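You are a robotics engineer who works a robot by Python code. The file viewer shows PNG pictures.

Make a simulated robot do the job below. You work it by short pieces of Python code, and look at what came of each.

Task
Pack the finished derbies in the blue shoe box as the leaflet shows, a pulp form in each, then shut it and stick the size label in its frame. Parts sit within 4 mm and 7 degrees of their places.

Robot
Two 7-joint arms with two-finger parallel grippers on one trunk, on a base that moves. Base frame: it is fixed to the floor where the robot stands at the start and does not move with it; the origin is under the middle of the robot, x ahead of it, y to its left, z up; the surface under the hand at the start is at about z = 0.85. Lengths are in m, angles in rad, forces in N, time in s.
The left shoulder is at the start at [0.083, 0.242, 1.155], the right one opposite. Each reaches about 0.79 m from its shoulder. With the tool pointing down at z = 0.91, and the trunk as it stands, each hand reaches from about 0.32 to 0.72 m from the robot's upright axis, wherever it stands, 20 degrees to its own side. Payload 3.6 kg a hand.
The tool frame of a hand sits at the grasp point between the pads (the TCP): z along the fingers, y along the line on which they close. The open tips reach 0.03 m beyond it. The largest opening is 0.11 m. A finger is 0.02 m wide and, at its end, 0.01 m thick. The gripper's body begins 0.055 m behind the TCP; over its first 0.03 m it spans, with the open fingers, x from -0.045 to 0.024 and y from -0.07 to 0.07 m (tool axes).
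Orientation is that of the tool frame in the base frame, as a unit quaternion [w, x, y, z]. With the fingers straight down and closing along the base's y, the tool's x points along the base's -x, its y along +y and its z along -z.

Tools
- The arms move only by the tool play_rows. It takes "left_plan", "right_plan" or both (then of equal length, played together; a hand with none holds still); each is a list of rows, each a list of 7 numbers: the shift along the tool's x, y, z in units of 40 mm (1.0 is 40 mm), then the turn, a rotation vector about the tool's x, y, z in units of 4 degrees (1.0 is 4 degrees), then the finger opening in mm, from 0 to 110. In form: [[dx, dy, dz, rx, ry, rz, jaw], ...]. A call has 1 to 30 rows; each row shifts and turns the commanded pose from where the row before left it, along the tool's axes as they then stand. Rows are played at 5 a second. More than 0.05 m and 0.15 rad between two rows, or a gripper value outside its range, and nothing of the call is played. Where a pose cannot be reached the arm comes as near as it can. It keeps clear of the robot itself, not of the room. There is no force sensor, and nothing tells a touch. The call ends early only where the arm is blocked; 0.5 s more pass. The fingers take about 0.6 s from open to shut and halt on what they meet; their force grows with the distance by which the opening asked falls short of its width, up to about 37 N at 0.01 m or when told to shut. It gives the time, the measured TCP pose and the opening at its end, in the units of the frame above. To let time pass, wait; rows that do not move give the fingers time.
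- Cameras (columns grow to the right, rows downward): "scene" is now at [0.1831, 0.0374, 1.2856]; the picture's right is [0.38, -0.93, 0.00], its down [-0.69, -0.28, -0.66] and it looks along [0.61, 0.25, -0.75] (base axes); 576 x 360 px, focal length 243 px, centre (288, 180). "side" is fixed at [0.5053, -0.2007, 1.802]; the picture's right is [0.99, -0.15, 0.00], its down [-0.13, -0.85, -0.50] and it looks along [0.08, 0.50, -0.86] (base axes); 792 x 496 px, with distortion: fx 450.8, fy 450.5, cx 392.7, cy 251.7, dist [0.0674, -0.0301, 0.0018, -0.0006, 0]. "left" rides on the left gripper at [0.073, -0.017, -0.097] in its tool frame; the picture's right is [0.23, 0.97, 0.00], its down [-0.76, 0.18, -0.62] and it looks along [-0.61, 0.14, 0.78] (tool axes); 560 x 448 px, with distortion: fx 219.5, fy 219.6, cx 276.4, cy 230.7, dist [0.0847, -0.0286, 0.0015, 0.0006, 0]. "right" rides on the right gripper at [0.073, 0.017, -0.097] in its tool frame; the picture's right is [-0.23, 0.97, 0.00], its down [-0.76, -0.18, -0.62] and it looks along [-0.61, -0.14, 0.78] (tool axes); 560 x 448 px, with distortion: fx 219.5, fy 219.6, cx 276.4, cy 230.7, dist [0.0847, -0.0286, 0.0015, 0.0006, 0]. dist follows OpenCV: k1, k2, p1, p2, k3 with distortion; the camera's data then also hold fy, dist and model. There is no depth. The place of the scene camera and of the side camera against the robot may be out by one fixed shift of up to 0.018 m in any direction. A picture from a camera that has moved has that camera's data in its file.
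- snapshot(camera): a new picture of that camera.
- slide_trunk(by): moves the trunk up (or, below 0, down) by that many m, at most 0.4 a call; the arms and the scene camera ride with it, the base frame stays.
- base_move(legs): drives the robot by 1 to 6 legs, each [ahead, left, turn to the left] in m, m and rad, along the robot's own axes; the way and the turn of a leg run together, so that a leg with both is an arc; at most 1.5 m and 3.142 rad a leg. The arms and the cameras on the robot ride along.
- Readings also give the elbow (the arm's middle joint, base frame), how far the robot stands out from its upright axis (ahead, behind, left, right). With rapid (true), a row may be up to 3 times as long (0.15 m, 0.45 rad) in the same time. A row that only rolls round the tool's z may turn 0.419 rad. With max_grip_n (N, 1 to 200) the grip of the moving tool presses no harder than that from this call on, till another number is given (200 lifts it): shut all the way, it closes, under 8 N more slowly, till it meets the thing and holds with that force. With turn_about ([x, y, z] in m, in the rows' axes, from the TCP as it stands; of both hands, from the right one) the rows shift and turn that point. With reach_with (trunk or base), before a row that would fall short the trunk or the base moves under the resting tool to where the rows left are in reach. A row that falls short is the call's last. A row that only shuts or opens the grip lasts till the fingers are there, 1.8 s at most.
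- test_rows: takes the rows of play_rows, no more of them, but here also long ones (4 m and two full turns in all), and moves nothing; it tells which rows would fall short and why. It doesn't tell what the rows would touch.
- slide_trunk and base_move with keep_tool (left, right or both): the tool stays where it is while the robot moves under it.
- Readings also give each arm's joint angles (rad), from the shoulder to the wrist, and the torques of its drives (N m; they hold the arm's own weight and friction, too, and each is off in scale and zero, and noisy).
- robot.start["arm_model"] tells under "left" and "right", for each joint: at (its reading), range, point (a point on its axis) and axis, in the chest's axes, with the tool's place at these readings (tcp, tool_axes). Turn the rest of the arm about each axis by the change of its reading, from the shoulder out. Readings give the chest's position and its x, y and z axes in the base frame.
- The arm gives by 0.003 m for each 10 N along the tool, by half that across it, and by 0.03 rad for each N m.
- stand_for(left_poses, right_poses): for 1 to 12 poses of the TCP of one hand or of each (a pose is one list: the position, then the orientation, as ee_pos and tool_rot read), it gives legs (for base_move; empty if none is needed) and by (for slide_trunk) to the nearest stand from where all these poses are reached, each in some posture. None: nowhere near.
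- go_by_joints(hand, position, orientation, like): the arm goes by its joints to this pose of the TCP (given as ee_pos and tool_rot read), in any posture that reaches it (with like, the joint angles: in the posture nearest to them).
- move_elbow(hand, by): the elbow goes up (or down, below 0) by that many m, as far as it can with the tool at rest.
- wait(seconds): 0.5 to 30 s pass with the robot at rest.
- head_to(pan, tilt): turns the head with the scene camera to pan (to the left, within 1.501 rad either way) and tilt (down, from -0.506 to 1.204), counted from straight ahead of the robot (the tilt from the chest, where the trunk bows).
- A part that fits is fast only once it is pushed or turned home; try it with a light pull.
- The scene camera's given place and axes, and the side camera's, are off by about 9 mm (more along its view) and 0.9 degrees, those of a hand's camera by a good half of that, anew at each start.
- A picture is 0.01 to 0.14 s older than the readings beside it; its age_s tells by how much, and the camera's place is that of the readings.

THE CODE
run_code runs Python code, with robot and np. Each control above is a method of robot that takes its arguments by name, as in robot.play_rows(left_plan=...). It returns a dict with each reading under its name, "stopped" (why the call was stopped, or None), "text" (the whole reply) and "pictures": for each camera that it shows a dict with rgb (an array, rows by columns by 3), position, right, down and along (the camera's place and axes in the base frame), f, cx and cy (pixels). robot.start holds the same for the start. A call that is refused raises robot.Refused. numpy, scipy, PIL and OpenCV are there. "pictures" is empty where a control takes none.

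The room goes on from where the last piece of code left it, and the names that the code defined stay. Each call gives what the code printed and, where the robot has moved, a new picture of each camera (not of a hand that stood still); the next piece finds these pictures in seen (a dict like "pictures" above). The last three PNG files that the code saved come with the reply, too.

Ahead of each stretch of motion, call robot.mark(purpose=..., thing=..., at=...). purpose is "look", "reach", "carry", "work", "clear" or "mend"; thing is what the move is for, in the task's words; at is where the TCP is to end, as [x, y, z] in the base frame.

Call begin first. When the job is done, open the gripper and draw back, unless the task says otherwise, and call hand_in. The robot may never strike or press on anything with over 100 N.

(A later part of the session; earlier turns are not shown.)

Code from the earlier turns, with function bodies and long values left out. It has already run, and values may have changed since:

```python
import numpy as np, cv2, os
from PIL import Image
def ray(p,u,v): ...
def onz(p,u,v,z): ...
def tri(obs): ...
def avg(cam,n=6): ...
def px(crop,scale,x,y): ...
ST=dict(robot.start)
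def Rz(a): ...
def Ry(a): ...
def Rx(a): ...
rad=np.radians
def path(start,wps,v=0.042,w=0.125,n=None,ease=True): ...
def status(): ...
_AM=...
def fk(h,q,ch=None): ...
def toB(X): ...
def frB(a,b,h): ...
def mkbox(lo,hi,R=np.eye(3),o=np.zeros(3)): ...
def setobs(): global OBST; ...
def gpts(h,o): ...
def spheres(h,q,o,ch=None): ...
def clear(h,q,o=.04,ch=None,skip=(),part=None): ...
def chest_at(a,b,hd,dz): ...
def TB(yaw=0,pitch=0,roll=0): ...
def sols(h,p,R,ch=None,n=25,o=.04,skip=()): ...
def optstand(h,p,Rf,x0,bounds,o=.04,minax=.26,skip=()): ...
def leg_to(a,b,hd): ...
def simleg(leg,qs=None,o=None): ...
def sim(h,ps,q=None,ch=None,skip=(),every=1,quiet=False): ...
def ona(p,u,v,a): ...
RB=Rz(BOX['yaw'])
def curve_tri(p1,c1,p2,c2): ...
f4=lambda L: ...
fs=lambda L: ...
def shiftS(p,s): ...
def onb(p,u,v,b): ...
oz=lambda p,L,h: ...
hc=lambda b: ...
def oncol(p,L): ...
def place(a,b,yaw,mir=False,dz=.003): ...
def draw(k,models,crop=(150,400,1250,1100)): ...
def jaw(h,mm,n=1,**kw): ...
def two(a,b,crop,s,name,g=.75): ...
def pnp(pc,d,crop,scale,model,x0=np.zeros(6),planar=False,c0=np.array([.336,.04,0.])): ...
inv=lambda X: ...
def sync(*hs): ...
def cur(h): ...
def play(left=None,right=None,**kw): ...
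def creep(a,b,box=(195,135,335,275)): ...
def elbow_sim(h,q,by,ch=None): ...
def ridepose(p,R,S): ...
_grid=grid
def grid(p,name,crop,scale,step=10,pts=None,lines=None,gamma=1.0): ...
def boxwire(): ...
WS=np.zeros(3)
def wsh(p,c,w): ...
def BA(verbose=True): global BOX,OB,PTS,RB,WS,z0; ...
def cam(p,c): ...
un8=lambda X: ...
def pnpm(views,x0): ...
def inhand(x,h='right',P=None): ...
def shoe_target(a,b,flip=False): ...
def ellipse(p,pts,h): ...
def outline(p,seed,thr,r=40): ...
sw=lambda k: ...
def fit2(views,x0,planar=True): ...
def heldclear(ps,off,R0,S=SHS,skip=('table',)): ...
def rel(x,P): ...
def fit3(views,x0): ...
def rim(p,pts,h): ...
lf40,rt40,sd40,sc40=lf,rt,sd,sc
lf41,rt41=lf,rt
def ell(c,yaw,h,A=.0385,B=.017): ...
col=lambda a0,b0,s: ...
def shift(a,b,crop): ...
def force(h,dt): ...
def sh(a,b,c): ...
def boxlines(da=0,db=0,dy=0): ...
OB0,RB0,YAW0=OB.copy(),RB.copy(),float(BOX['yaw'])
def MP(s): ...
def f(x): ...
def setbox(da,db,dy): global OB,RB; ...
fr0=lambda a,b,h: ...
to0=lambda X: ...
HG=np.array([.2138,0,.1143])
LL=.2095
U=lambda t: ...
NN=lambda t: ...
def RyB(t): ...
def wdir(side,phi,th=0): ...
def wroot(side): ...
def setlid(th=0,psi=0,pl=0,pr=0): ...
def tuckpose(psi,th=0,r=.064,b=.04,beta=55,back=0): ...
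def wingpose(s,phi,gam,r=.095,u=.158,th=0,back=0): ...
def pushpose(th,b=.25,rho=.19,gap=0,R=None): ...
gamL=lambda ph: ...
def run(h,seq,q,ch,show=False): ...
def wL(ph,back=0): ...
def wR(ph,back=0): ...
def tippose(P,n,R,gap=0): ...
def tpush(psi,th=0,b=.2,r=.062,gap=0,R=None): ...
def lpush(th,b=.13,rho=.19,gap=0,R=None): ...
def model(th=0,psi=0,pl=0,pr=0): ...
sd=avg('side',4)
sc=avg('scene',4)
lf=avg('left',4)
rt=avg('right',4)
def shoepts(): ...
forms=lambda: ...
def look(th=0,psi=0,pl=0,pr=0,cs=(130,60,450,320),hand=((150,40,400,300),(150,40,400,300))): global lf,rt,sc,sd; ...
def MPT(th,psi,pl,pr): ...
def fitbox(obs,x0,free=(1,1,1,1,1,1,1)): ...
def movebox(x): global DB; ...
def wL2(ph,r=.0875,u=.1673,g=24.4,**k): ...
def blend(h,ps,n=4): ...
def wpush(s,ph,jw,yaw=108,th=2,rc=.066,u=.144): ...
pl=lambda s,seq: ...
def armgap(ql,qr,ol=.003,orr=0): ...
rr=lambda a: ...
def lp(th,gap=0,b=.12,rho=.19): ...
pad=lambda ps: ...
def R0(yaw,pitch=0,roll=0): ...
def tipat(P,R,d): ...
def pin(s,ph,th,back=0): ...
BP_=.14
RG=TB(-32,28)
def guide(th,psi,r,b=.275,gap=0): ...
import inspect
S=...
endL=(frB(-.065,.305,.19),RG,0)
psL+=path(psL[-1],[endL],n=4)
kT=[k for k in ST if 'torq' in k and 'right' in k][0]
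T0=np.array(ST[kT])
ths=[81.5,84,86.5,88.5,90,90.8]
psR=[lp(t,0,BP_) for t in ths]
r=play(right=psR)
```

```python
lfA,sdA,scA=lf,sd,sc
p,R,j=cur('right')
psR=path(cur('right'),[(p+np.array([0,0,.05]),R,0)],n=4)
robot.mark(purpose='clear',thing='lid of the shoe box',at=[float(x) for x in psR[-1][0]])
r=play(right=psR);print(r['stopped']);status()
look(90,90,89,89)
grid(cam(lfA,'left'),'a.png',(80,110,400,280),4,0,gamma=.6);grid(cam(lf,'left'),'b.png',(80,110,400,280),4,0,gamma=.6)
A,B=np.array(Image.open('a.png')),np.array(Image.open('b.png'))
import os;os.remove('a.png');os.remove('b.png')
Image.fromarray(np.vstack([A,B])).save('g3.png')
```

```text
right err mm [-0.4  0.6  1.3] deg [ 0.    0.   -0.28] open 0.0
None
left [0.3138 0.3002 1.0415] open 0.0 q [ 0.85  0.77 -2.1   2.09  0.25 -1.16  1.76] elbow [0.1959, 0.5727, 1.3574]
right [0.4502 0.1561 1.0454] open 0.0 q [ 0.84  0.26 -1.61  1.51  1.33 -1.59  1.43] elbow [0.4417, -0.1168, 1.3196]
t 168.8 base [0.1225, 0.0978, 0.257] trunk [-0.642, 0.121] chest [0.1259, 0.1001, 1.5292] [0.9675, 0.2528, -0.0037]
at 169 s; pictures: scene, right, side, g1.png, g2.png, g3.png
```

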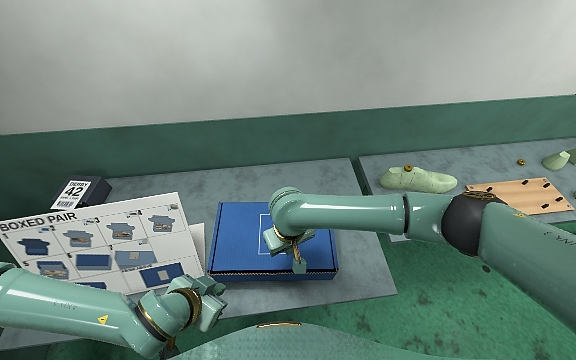

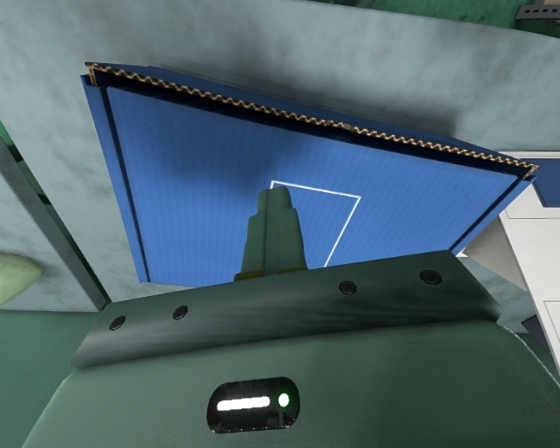

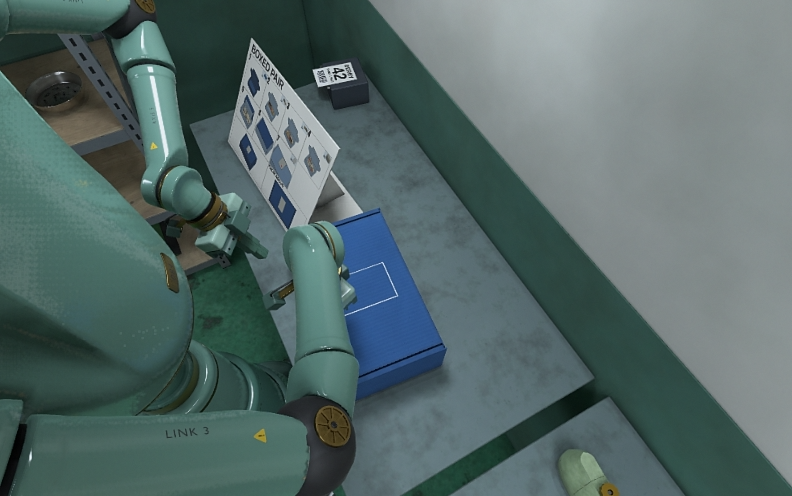

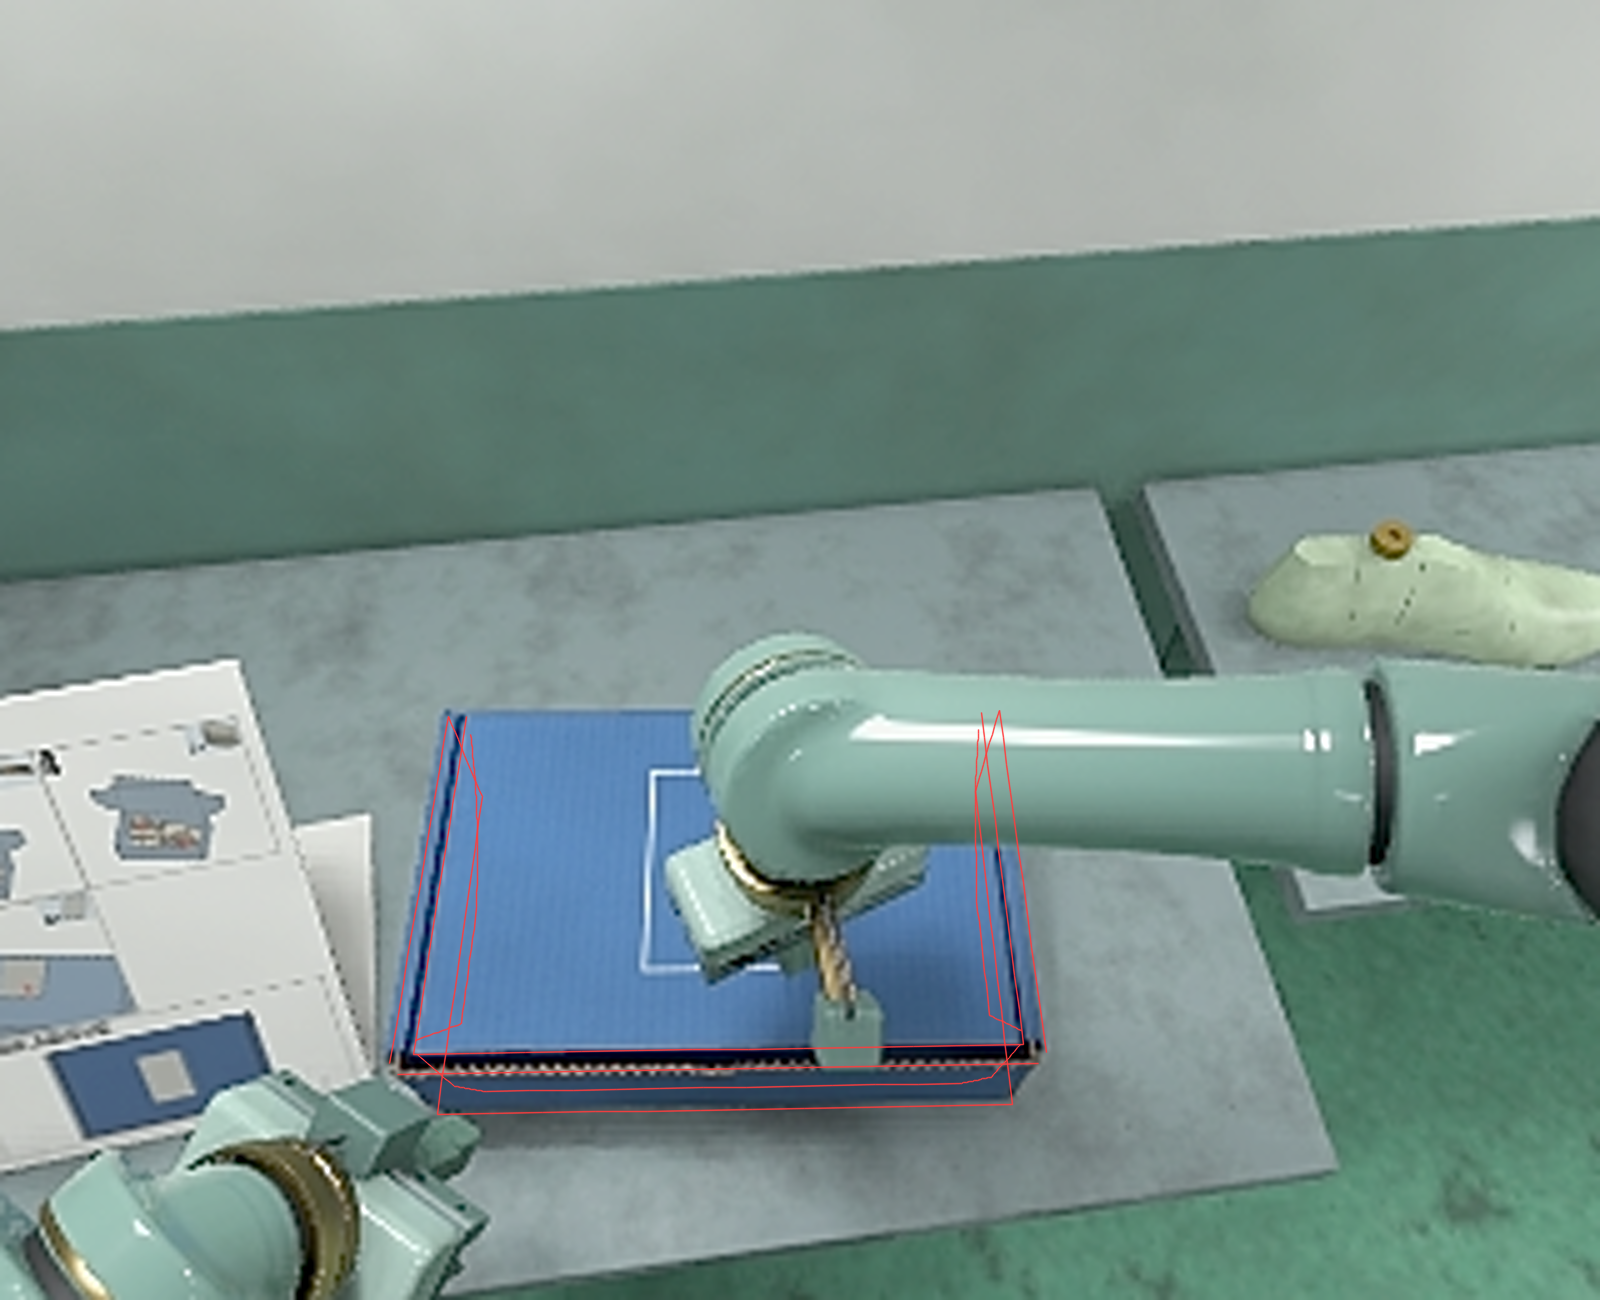

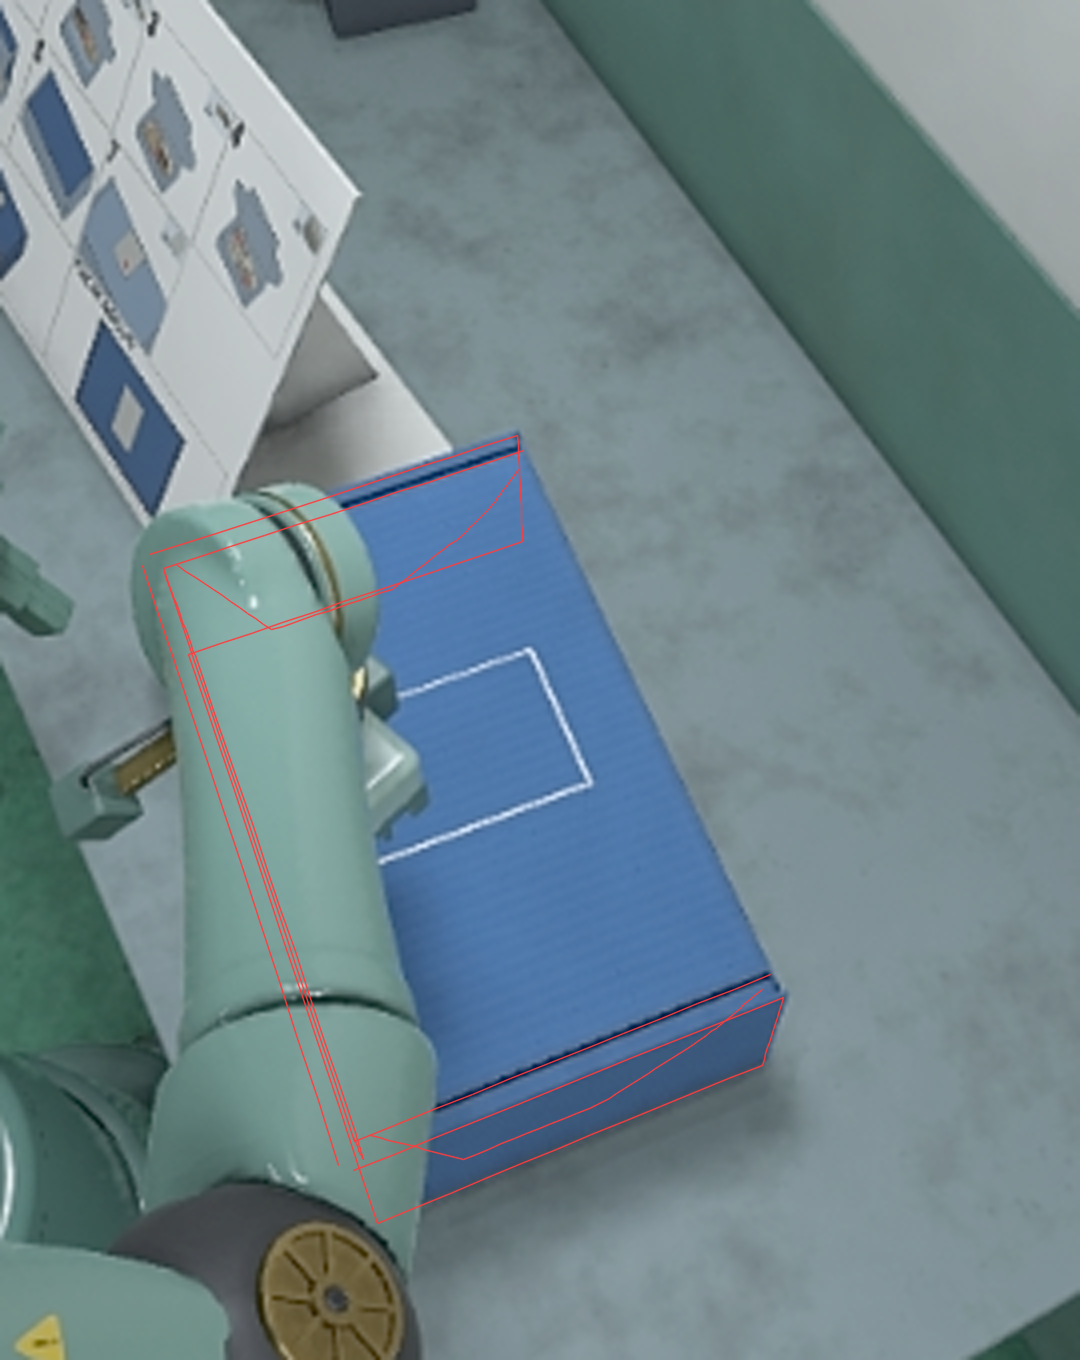

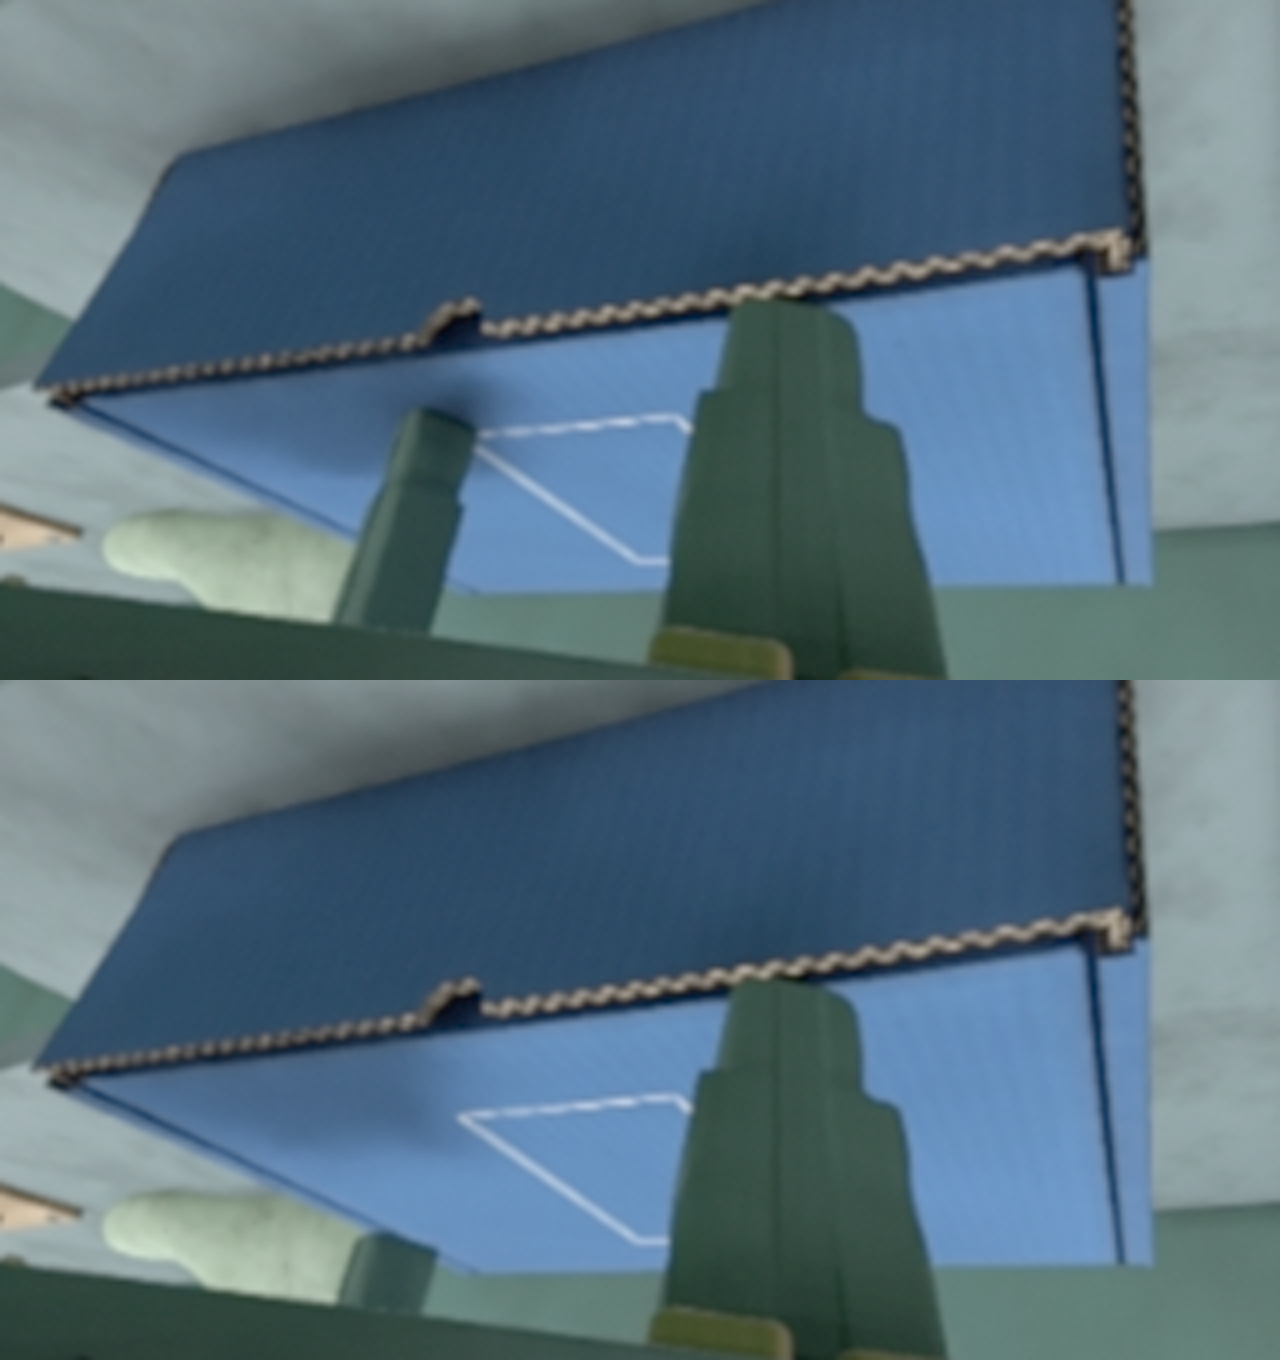

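```python
sdC,scC,lfC,rtC=sd,sc,lf,rt
sd=avg('side',10);sc=avg('scene',10)
grid(cam(sd,'side'),'a.png',(300,45,390,120),10,0,gamma=.7);grid(cam(sc,'scene'),'b.png',(35,160,125,220),10,0,gamma=.7)
A,B=np.array(Image.open('a.png')),np.array(Image.open('b.png'))
os.remove('a.png');os.remove('b.png')
Image.fromarray(np.vstack([A,B])).save('g1.png')
grid(cam(lf40,'left'),'g2.png',(340,80,560,260),6,0,gamma=.7)
grid(cam(lf41,'left'),'g3.png',(280,40,560,300),5,0,gamma=.7)
print({k:(v if not isinstance(v,tuple) else [np.round(x,3).tolist() for x in v]) for k,v in OBST.items()})
```

```text
{'lid': [[0.113, 0.177, 0.141], [[0.259, 0.0, -0.966], [0.0, 1.0, 0.0], [0.966, 0.0, 0.259]], [0.002, 0.165, 0.105]], 'wingR': [[0.097, 0.012, 0.093], [[-0.0, -0.259, -0.966], [1.0, -0.0, 0.0], [-0.0, -0.966, 0.259]], [0.002, 0.051, 0.058]], 'wingL': [[0.097, 0.342, 0.093], [[0.0, -0.259, -0.966], [1.0, 0.0, 0.0], [0.0, -0.966, 0.259]], [0.002, 0.051, 0.058]], 'wF': [[0.002, 0.179, 0.058], [[1.0, 0.0, 0.0], [0.0, 1.0, 0.0], [0.0, 0.0, 1.0]], [0.002, 0.179, 0.058]], 'wB': [[0.214, 0.179, 0.058], [[1.0, 0.0, 0.0], [0.0, 1.0, 0.0], [0.0, 0.0, 1.0]], [0.002, 0.179, 0.058]], 'wR': [[0.108, 0.006, 0.058], [[1.0, 0.0, 0.0], [0.0, 1.0, 0.0], [0.0, 0.0, 1.0]], [0.108, 0.006, 0.058]], 'wL': [[0.108, 0.352, 0.058], [[1.0, 0.0, 0.0], [0.0, 1.0, 0.0], [0.0, 0.0, 1.0]], [0.108, 0.006, 0.058]], 'leaf': [[0.047, 0.625, 0.133], [[0.195, 0.486, -0.852], [-0.981, 0.096, -0.169], [0.0, 0.868, 0.496]], [0.216, 0.154, 0.003]], 'leafbase': [[0.056, 0.621, 0.03], [[0.994, -0.107, 0.0], [0.107, 0.994, 0.0], [0.0, 0.0, 1.0]], [0.092, 0.21, 0.03]], 'table': [[0.173, 0.389, -0.015], [[0.994, -0.107, 0.0], [0.107, 0.994, 0.0], [0.0, 0.0, 1.0]], [0.276, 0.562, 0.015]], 'table2': [[0.365, -0.684, -0.015], [[0.994, -0.107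, 0.0], [0.107, 0.994, 0.0], [0.0, 0.0, 1.0]], [0.2, 0.48, 0.015]], 'wall': [[0.594, 0.065, 0.5], [[0.994, -0.107, 0.0], [0.107, 0.994, 0.0], [0.0, 0.0, 1.0]], [0.102, 2.0, 1.5]], 'disp': [[0.306, 0.874, 0.035], [[0.994, -0.107, 0.0], [0.107, 0.994, 0.0], [0.0, 0.0, 1.0]], [0.062, 0.065, 0.035]], 'last': [[0.37, -0.397, 0.06], [[0.994, -0.107, 0.0], [0.107, 0.994, 0.0], [0.0, 0.0, 1.0]], [0.065, 0.165, 0.06]], 'shelf': [[-0.914, 1.105, 0.175], [[0.994, -0.107, 0.0], [0.107, 0.994, 0.0], [0.0, 0.0, 1.0]], [0.61, 0.205, 1.025]], 'tuck': [[0.008, 0.177, 0.129], [[-0.996, 0.0, -0.087], [0.0, 1.0, 0.0], [0.087, 0.0, -0.996]], [0.002, 0.161, 0.04]], 'wingL2': [[0.116, 0.342, 0.115], [[0.0, -0.259, -0.966], [1.0, 0.0, 0.0], [0.0, -0.966, 0.259]], [0.002, 0.025, 0.095]], 'wingR2': [[0.116, 0.012, 0.115], [[-0.0, -0.259, -0.966], [1.0, -0.0, 0.0], [-0.0, -0.966, 0.259]], [0.002, 0.025, 0.095]]}
at 169 s; pictures: g1.png, g2.png, g3.png
```

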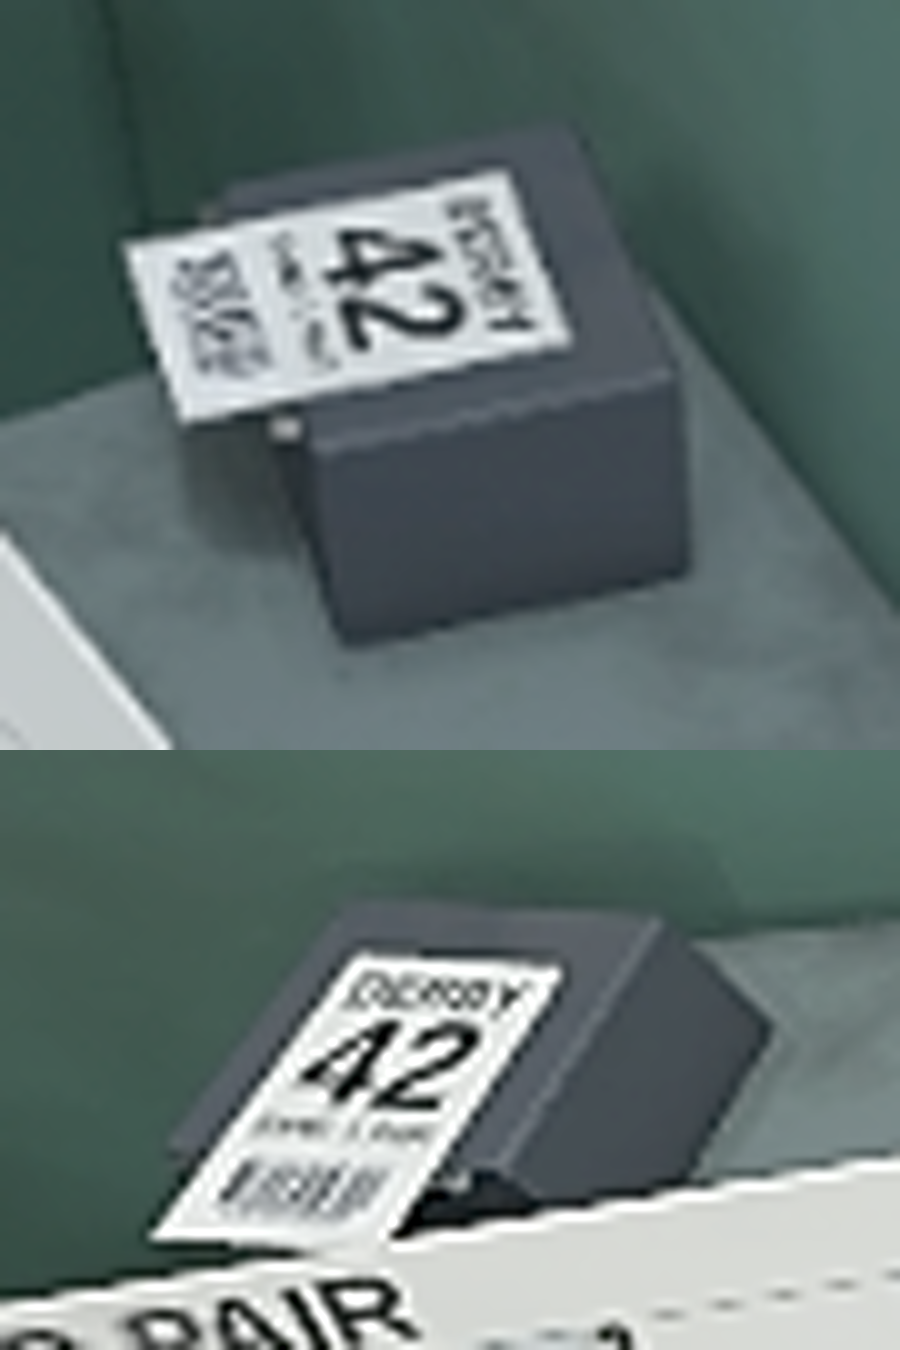

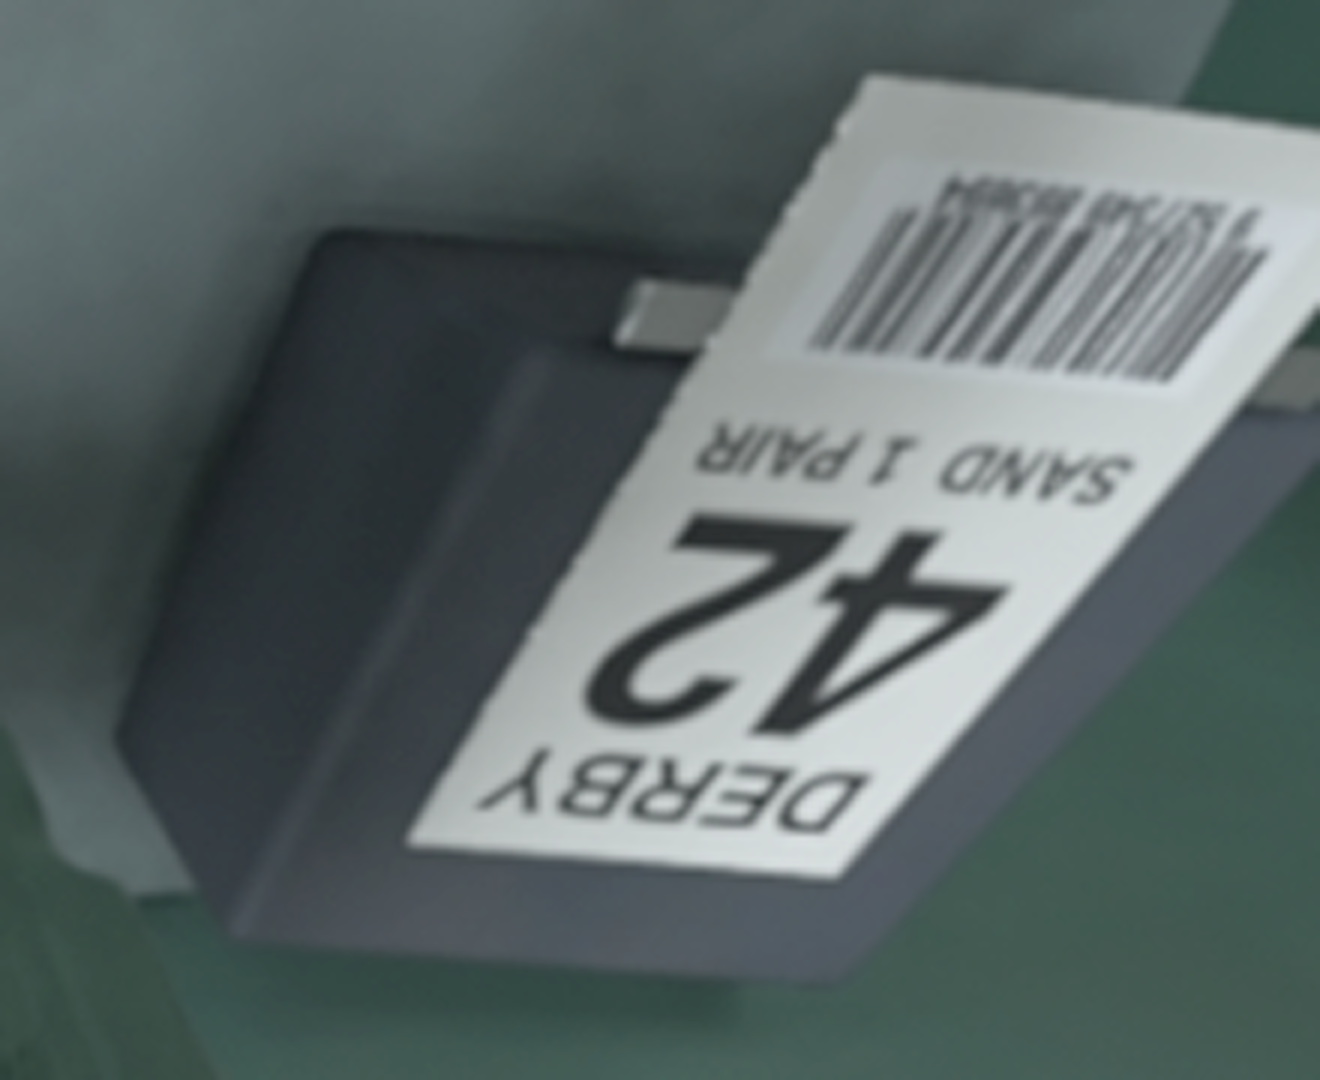

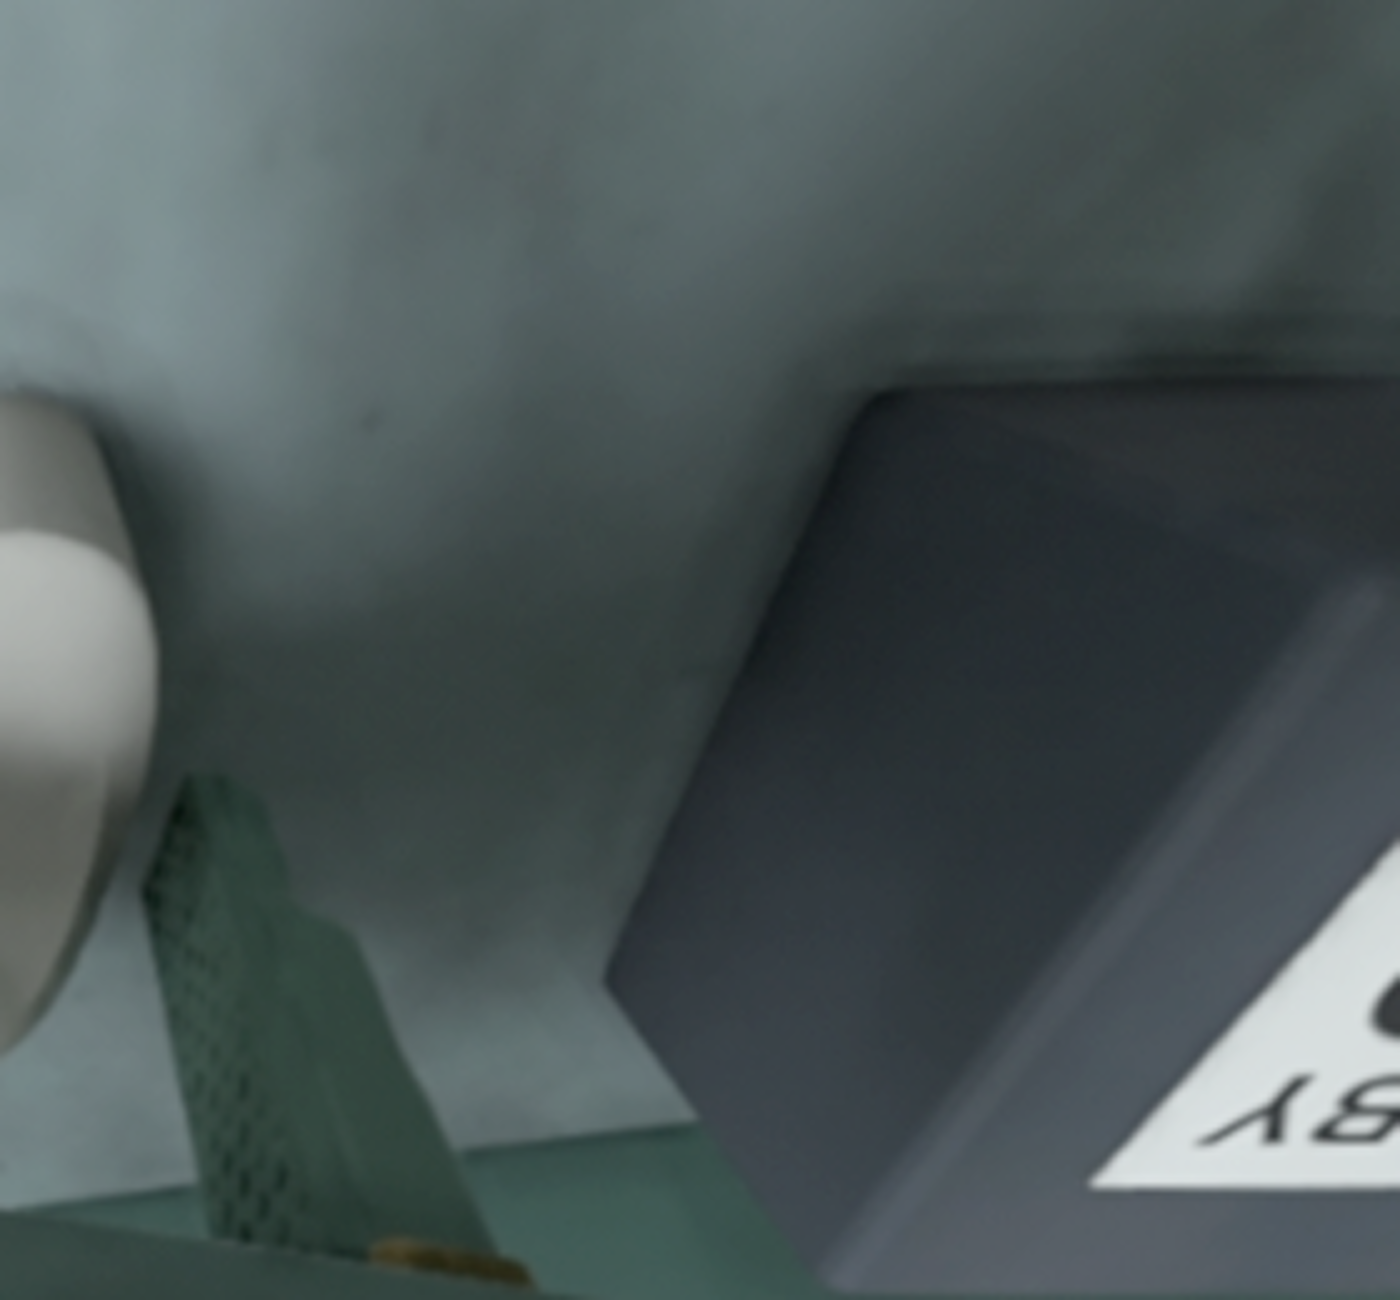

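```python
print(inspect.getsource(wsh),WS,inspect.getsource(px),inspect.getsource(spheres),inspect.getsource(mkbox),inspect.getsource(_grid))
from scipy.optimize import least_squares
def uv(crop,s,x,y): return crop[0]+x/s-.5,crop[1]+y/s-.5
Cs,Cc,C40,C41=cam(sd,'side'),cam(sc,'scene'),cam(lf40,'left'),cam(lf41,'left')
obs={'FL':[(Cs,*uv((300,45),10,122,243)),(Cc,*uv((35,160),10,148,493))],
'FR':[(Cs,*uv((300,45),10,186,424)),(C40,*uv((340,80),6,867,75))],
'BR':[(Cs,*uv((300,45),10,573,345)),(Cc,*uv((35,160),10,563,218)),(C40,*uv((340,80),6,407,845)),(C41,*uv((280,40),5,1087,1187))],
'BL':[(Cs,*uv((300,45),10,507,168)),(Cc,*uv((35,160),10,358,201)),(C40,*uv((340,80),6,838,880))]}
for k,o in obs.items():
    X,e=tri(o);print(k,toB(X).round(4),to0(X).round(4),e)
print([k for k in ST]);print({k:ST[k] for k in ST if 'stand' in k or 'out' in k})
print('base',toB([*ST['robot x, y, heading'][:2],0]).round(3),np.degrees(ST['robot x, y, heading'][2]-BOX['yaw']))
for h in('left','right'): print(h,_AM[h]['rg'].round(2).tolist(),toB(fk(h,ST[h+'_joint angles'])[2][1]).round(3))
grid(cam(sc,'scene'),'g1.png',(0,180,220,320),7,0,gamma=1.2)
grid(cam(sd,'side'),'g2.png',(180,20,380,250),6,0,gamma=1.0)
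```

```text
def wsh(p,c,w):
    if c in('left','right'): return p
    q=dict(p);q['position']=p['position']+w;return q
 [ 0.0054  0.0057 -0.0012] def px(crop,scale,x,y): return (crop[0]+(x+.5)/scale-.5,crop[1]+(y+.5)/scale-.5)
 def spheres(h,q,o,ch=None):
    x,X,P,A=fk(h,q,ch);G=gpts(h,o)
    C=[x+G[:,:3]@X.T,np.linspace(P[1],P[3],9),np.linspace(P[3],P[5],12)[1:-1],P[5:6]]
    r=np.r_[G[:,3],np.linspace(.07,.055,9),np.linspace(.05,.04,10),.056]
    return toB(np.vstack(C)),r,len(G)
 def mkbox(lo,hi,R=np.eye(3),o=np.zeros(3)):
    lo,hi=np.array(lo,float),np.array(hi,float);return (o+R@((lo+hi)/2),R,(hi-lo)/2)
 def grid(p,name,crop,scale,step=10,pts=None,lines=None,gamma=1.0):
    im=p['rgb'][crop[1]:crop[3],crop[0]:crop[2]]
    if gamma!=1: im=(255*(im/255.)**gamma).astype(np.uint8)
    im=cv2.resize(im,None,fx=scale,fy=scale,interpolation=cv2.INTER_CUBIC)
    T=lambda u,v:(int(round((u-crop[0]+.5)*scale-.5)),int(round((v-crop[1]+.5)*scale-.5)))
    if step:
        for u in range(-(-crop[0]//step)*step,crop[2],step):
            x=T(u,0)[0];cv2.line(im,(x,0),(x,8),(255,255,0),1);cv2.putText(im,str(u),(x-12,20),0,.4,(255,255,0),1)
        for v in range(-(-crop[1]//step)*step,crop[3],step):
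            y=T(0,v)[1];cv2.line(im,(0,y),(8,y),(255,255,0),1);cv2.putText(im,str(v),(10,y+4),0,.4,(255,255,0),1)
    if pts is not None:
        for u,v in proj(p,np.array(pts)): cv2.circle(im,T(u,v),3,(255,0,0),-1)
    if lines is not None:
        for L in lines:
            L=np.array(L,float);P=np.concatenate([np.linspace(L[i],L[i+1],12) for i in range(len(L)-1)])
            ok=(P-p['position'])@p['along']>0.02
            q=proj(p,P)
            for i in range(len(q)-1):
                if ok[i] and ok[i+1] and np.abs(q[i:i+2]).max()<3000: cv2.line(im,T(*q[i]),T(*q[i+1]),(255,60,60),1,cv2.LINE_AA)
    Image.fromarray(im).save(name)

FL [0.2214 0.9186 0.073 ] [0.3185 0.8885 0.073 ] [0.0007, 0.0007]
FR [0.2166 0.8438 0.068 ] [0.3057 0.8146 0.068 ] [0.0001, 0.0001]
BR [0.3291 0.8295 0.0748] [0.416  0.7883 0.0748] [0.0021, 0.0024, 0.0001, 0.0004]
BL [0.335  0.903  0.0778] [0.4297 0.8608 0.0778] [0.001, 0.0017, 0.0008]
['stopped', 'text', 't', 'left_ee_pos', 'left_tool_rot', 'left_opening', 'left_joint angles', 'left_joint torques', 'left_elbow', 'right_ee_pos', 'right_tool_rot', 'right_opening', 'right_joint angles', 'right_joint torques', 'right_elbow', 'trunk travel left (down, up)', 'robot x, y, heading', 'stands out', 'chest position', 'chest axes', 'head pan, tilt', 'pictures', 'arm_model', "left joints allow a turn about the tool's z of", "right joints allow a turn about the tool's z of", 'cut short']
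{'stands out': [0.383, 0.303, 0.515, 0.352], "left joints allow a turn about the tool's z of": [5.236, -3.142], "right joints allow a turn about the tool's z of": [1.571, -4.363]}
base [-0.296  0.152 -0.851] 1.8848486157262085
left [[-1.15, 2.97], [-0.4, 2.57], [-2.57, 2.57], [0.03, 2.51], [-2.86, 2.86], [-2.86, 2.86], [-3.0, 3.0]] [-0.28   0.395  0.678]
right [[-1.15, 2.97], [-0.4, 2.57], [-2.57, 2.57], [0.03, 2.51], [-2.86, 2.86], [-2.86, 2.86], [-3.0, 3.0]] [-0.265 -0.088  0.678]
at 169 s; pictures: g1.png, g2.png
```

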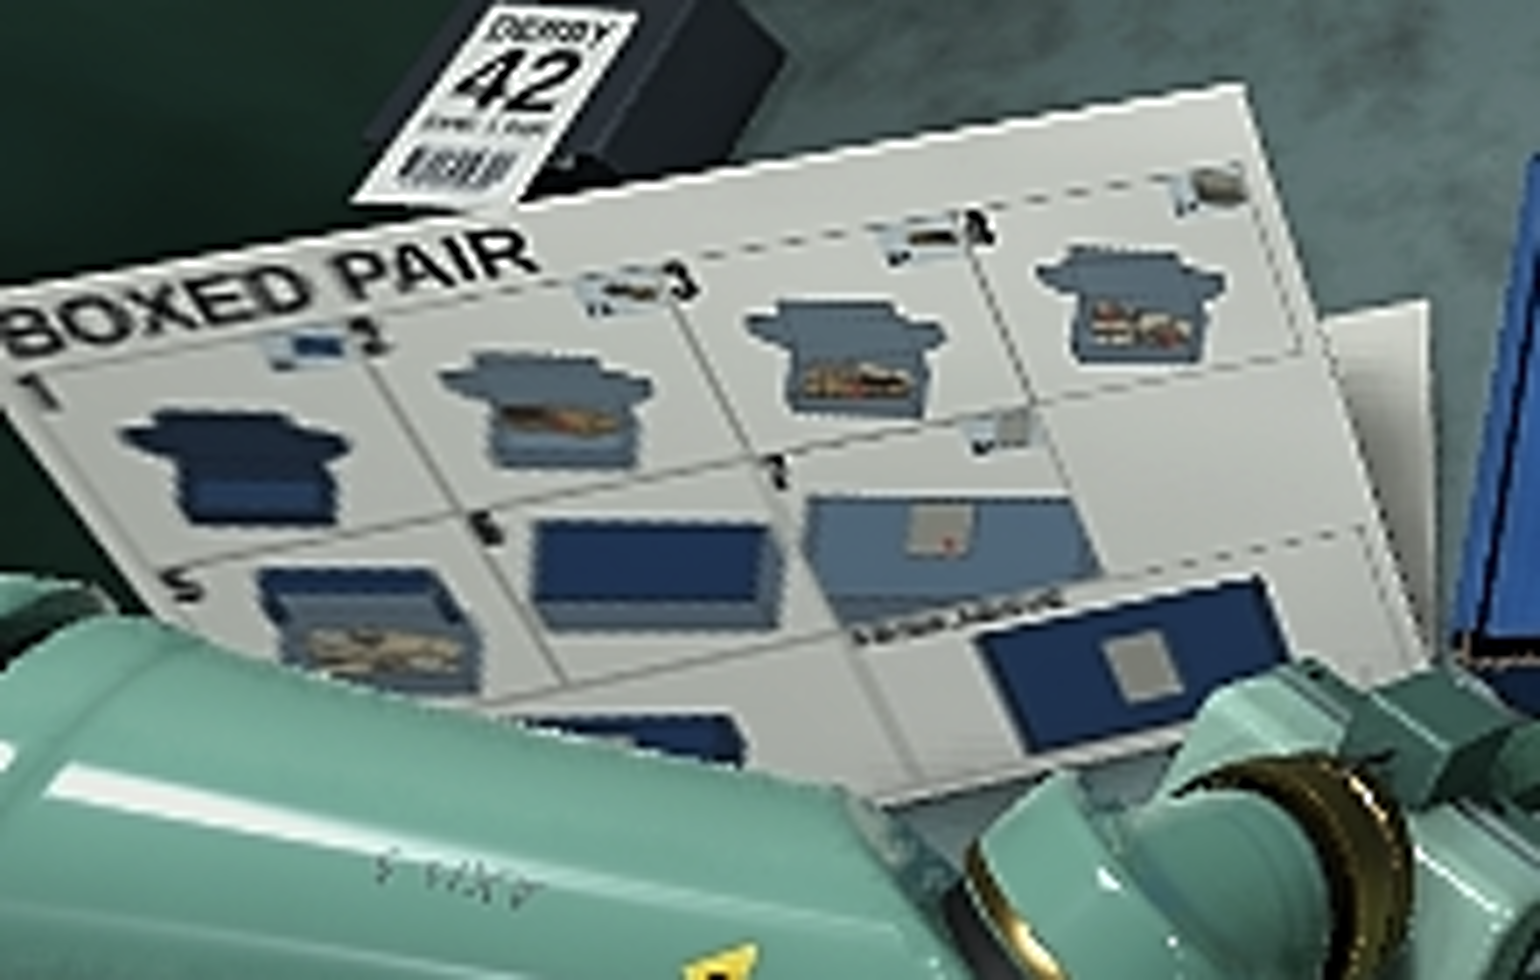

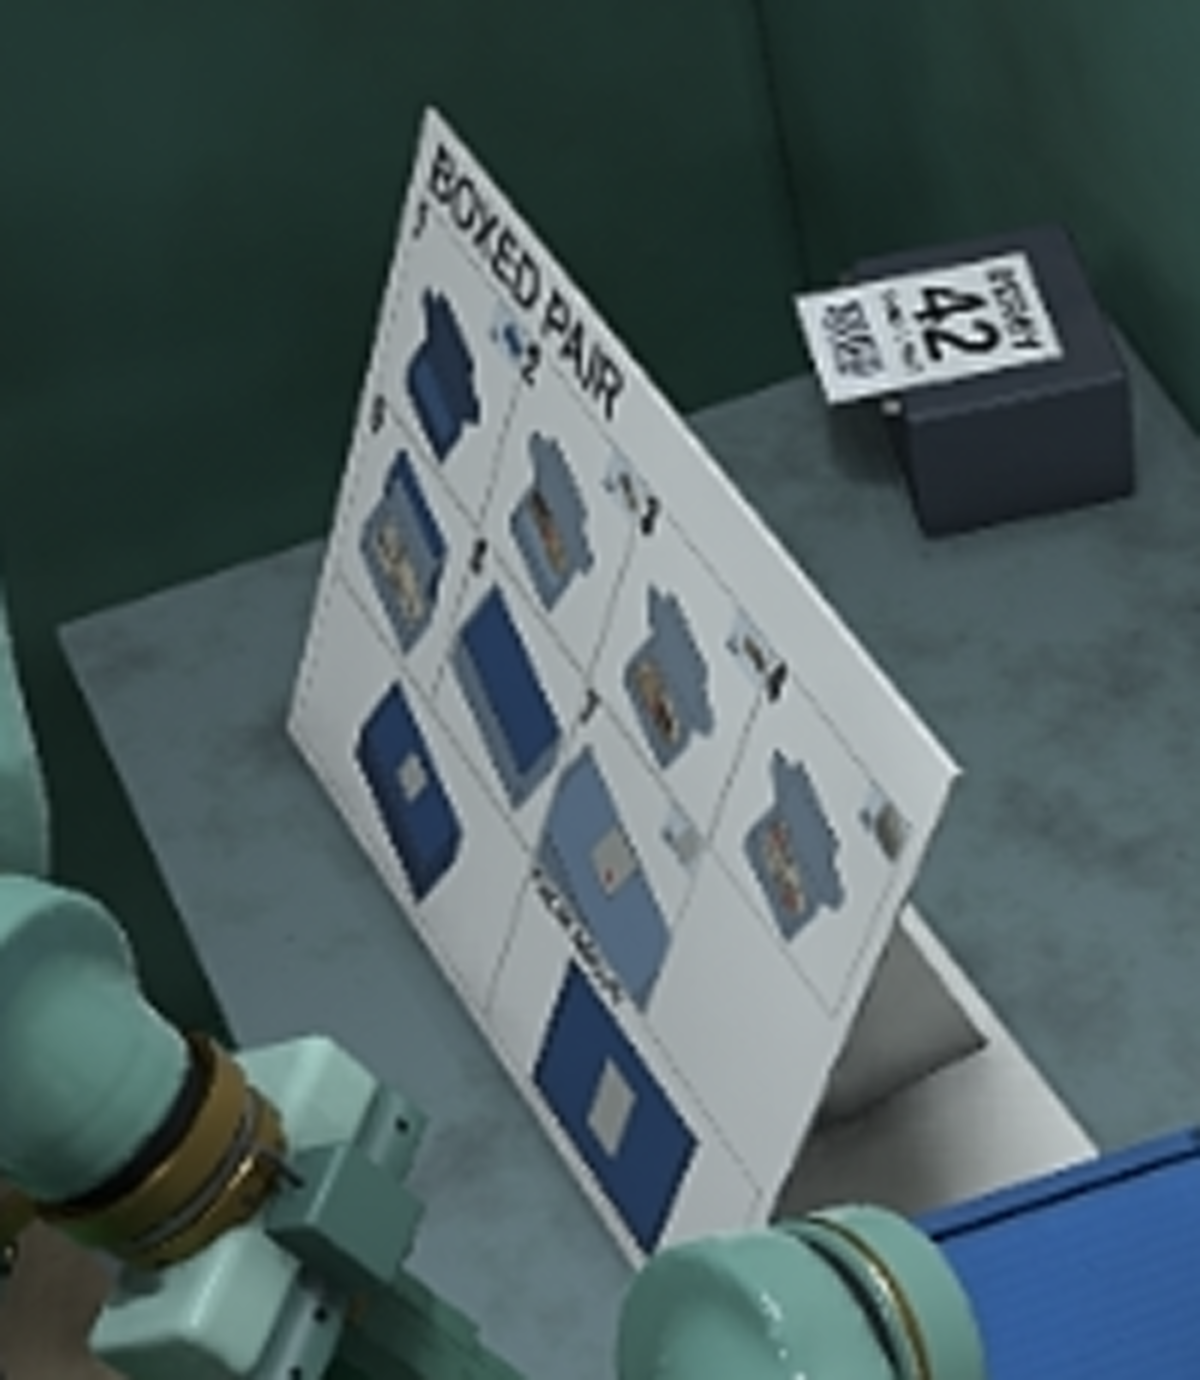

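```python
ZT=frB(0,0,0)[2]
print('leaf BL',toB(onz(Cs,*px((180,20),6,287,730),ZT)).round(3),'TL',toB(onz(Cs,*px((180,20),6,430,103),ZT+.265)).round(3),'TR',toB(onz(Cs,*px((180,20),6,958,770),ZT+.265)).round(3))
print('table FL',toB(onz(Cs,*px((180,20),6,57,630),ZT)).round(3))
for xy in[(760,10),(810,280)]:
    o,d=ray(Cs,*px((180,20),6,*xy));o0=to0(o);d0=d@RB0;print('room corner',(o0+d0*(.492-o0[0])/d0[0]).round(3))
print('disp',[toB(onz(Cs,*px((300,45),10,*xy),ZT)).round(3) for xy in[(347,650),(693,575)]],[toB(onz(Cs,*px((300,45),10,*xy),ZT+.071)).round(3) for xy in[(310,450),(678,372),(572,120),(222,185),(287,428)]])
def HH(yaw,pitch=0,side=1,roll=0):
    """hand level, pointing along yaw (box frame), pitch>0 down, closing vertical; side=+1 camera to the left"""
    Q=Rz(rad(yaw))@Ry(rad(pitch))@Rx(rad(roll));z=Q[:,0];x=side*Q[:,1]
    return RB@np.c_[x,np.cross(z,x),z]
print((RB.T@HH(0,10)).round(2))
print(gpts('left',.02).round(3))
setlid(90,90,90,90)
```

```text
leaf BL [-0.072  0.805  0.   ] TL [0.077 0.831 0.265] TR [0.159 0.421 0.265]
table FL [-0.159  0.907  0.   ]
room corner [ 0.492  1.44  -0.155]
room corner [ 0.492  1.438 -0.358]
disp [array([0.247, 0.815, 0.   ]), array([0.353, 0.806, 0.   ])] [array([0.245, 0.817, 0.071]), array([0.353, 0.809, 0.071]), array([0.362, 0.923, 0.071]), array([0.256, 0.934, 0.071]), array([0.242, 0.828, 0.071])]
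[[ 0.    0.17  0.98]
 [ 1.   -0.    0.  ]
 [ 0.    0.98 -0.17]]
[[-0.005 -0.018 -0.05   0.008]
 [ 0.005 -0.018 -0.05   0.008]
 [-0.005 -0.018 -0.035  0.008]
 [ 0.005 -0.018 -0.035  0.008]
 [-0.005 -0.018 -0.02   0.008]
 [ 0.005 -0.018 -0.02   0.008]
 [-0.005 -0.018 -0.005  0.008]
 [ 0.005 -0.018 -0.005  0.008]
 [-0.005 -0.015  0.01   0.005]
 [ 0.005 -0.015  0.01   0.005]
 [-0.005 -0.015  0.025  0.005]
 [ 0.005 -0.015  0.025  0.005]
 [-0.005  0.018 -0.05   0.008]
 [ 0.005  0.018 -0.05   0.008]
 [-0.005  0.018 -0.035  0.008]
 [ 0.005  0.018 -0.035  0.008]
 [-0.005  0.018 -0.02   0.008]
 [ 0.005  0.018 -0.02   0.008]
 [-0.005  0.018 -0.005  0.008]
 [ 0.005  0.018 -0.005  0.008]
 [-0.005  0.015  0.01   0.005]
 [ 0.005  0.015  0.01   0.005]
 [-0.005  0.015  0.025  0.005]
 [ 0.005  0.015  0.025  0.005]
 [-0.008 -0.04  -0.072  0.017]
 [-0.008 -0.04  -0.09   0.017]
 [ 0.008 -0.04  -0.072  0.017]
 [ 0.008 -0.04  -0.09   0.017]
 [-0.008 -0.027 -0.072  0.017]
 [-0.008 -0.027 -0.09   0.017]
 [ 0.008 -0.027 -0.072  0.017]
 [ 0.008 -0.027 -0.09   0.017]
 [-0.008 -0.013 -0.072  0.017]
 [-0.008 -0.013 -0.09   0.017]
 [ 0.008 -0.013 -0.072  0.017]
 [ 0.008 -0.013 -0.09   0.017]
 [-0.008  0.    -0.072  0.017]
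 [-0.008  0.    -0.09   0.017]
 [ 0.008  0.    -0.072  0.017]
 [ 0.008  0.    -0.09   0.017]
 [-0.008  0.013 -0.072  0.017]
 [-0.008  0.013 -0.09   0.017]
 [ 0.008  0.013 -0.072  0.017]
 [ 0.008  0.013 -0.09   0.017]
 [-0.008  0.027 -0.072  0.017]
 [-0.008  0.027 -0.09   0.017]
 [ 0.008  0.027 -0.072  0.017]
 [ 0.008  0.027 -0.09   0.017]
 [-0.008  0.04  -0.072  0.017]
 [-0.008  0.04  -0.09   0.017]
 [ 0.008  0.04  -0.072  0.017]
 [ 0.008  0.04  -0.09   0.017]
 [-0.034 -0.012 -0.07   0.013]
 [-0.034 -0.012 -0.087  0.013]
 [-0.034  0.012 -0.07   0.013]
 [-0.034  0.012 -0.087  0.013]
 [ 0.082 -0.019 -0.107  0.024]
 [ 0.055 -0.012 -0.125  0.012]
 [ 0.07  -0.017 -0.145  0.012]
 [ 0.     0.    -0.125  0.04 ]
 [ 0.     0.    -0.155  0.04 ]]
at 169 s; pictures: none, as the robot has not moved
```

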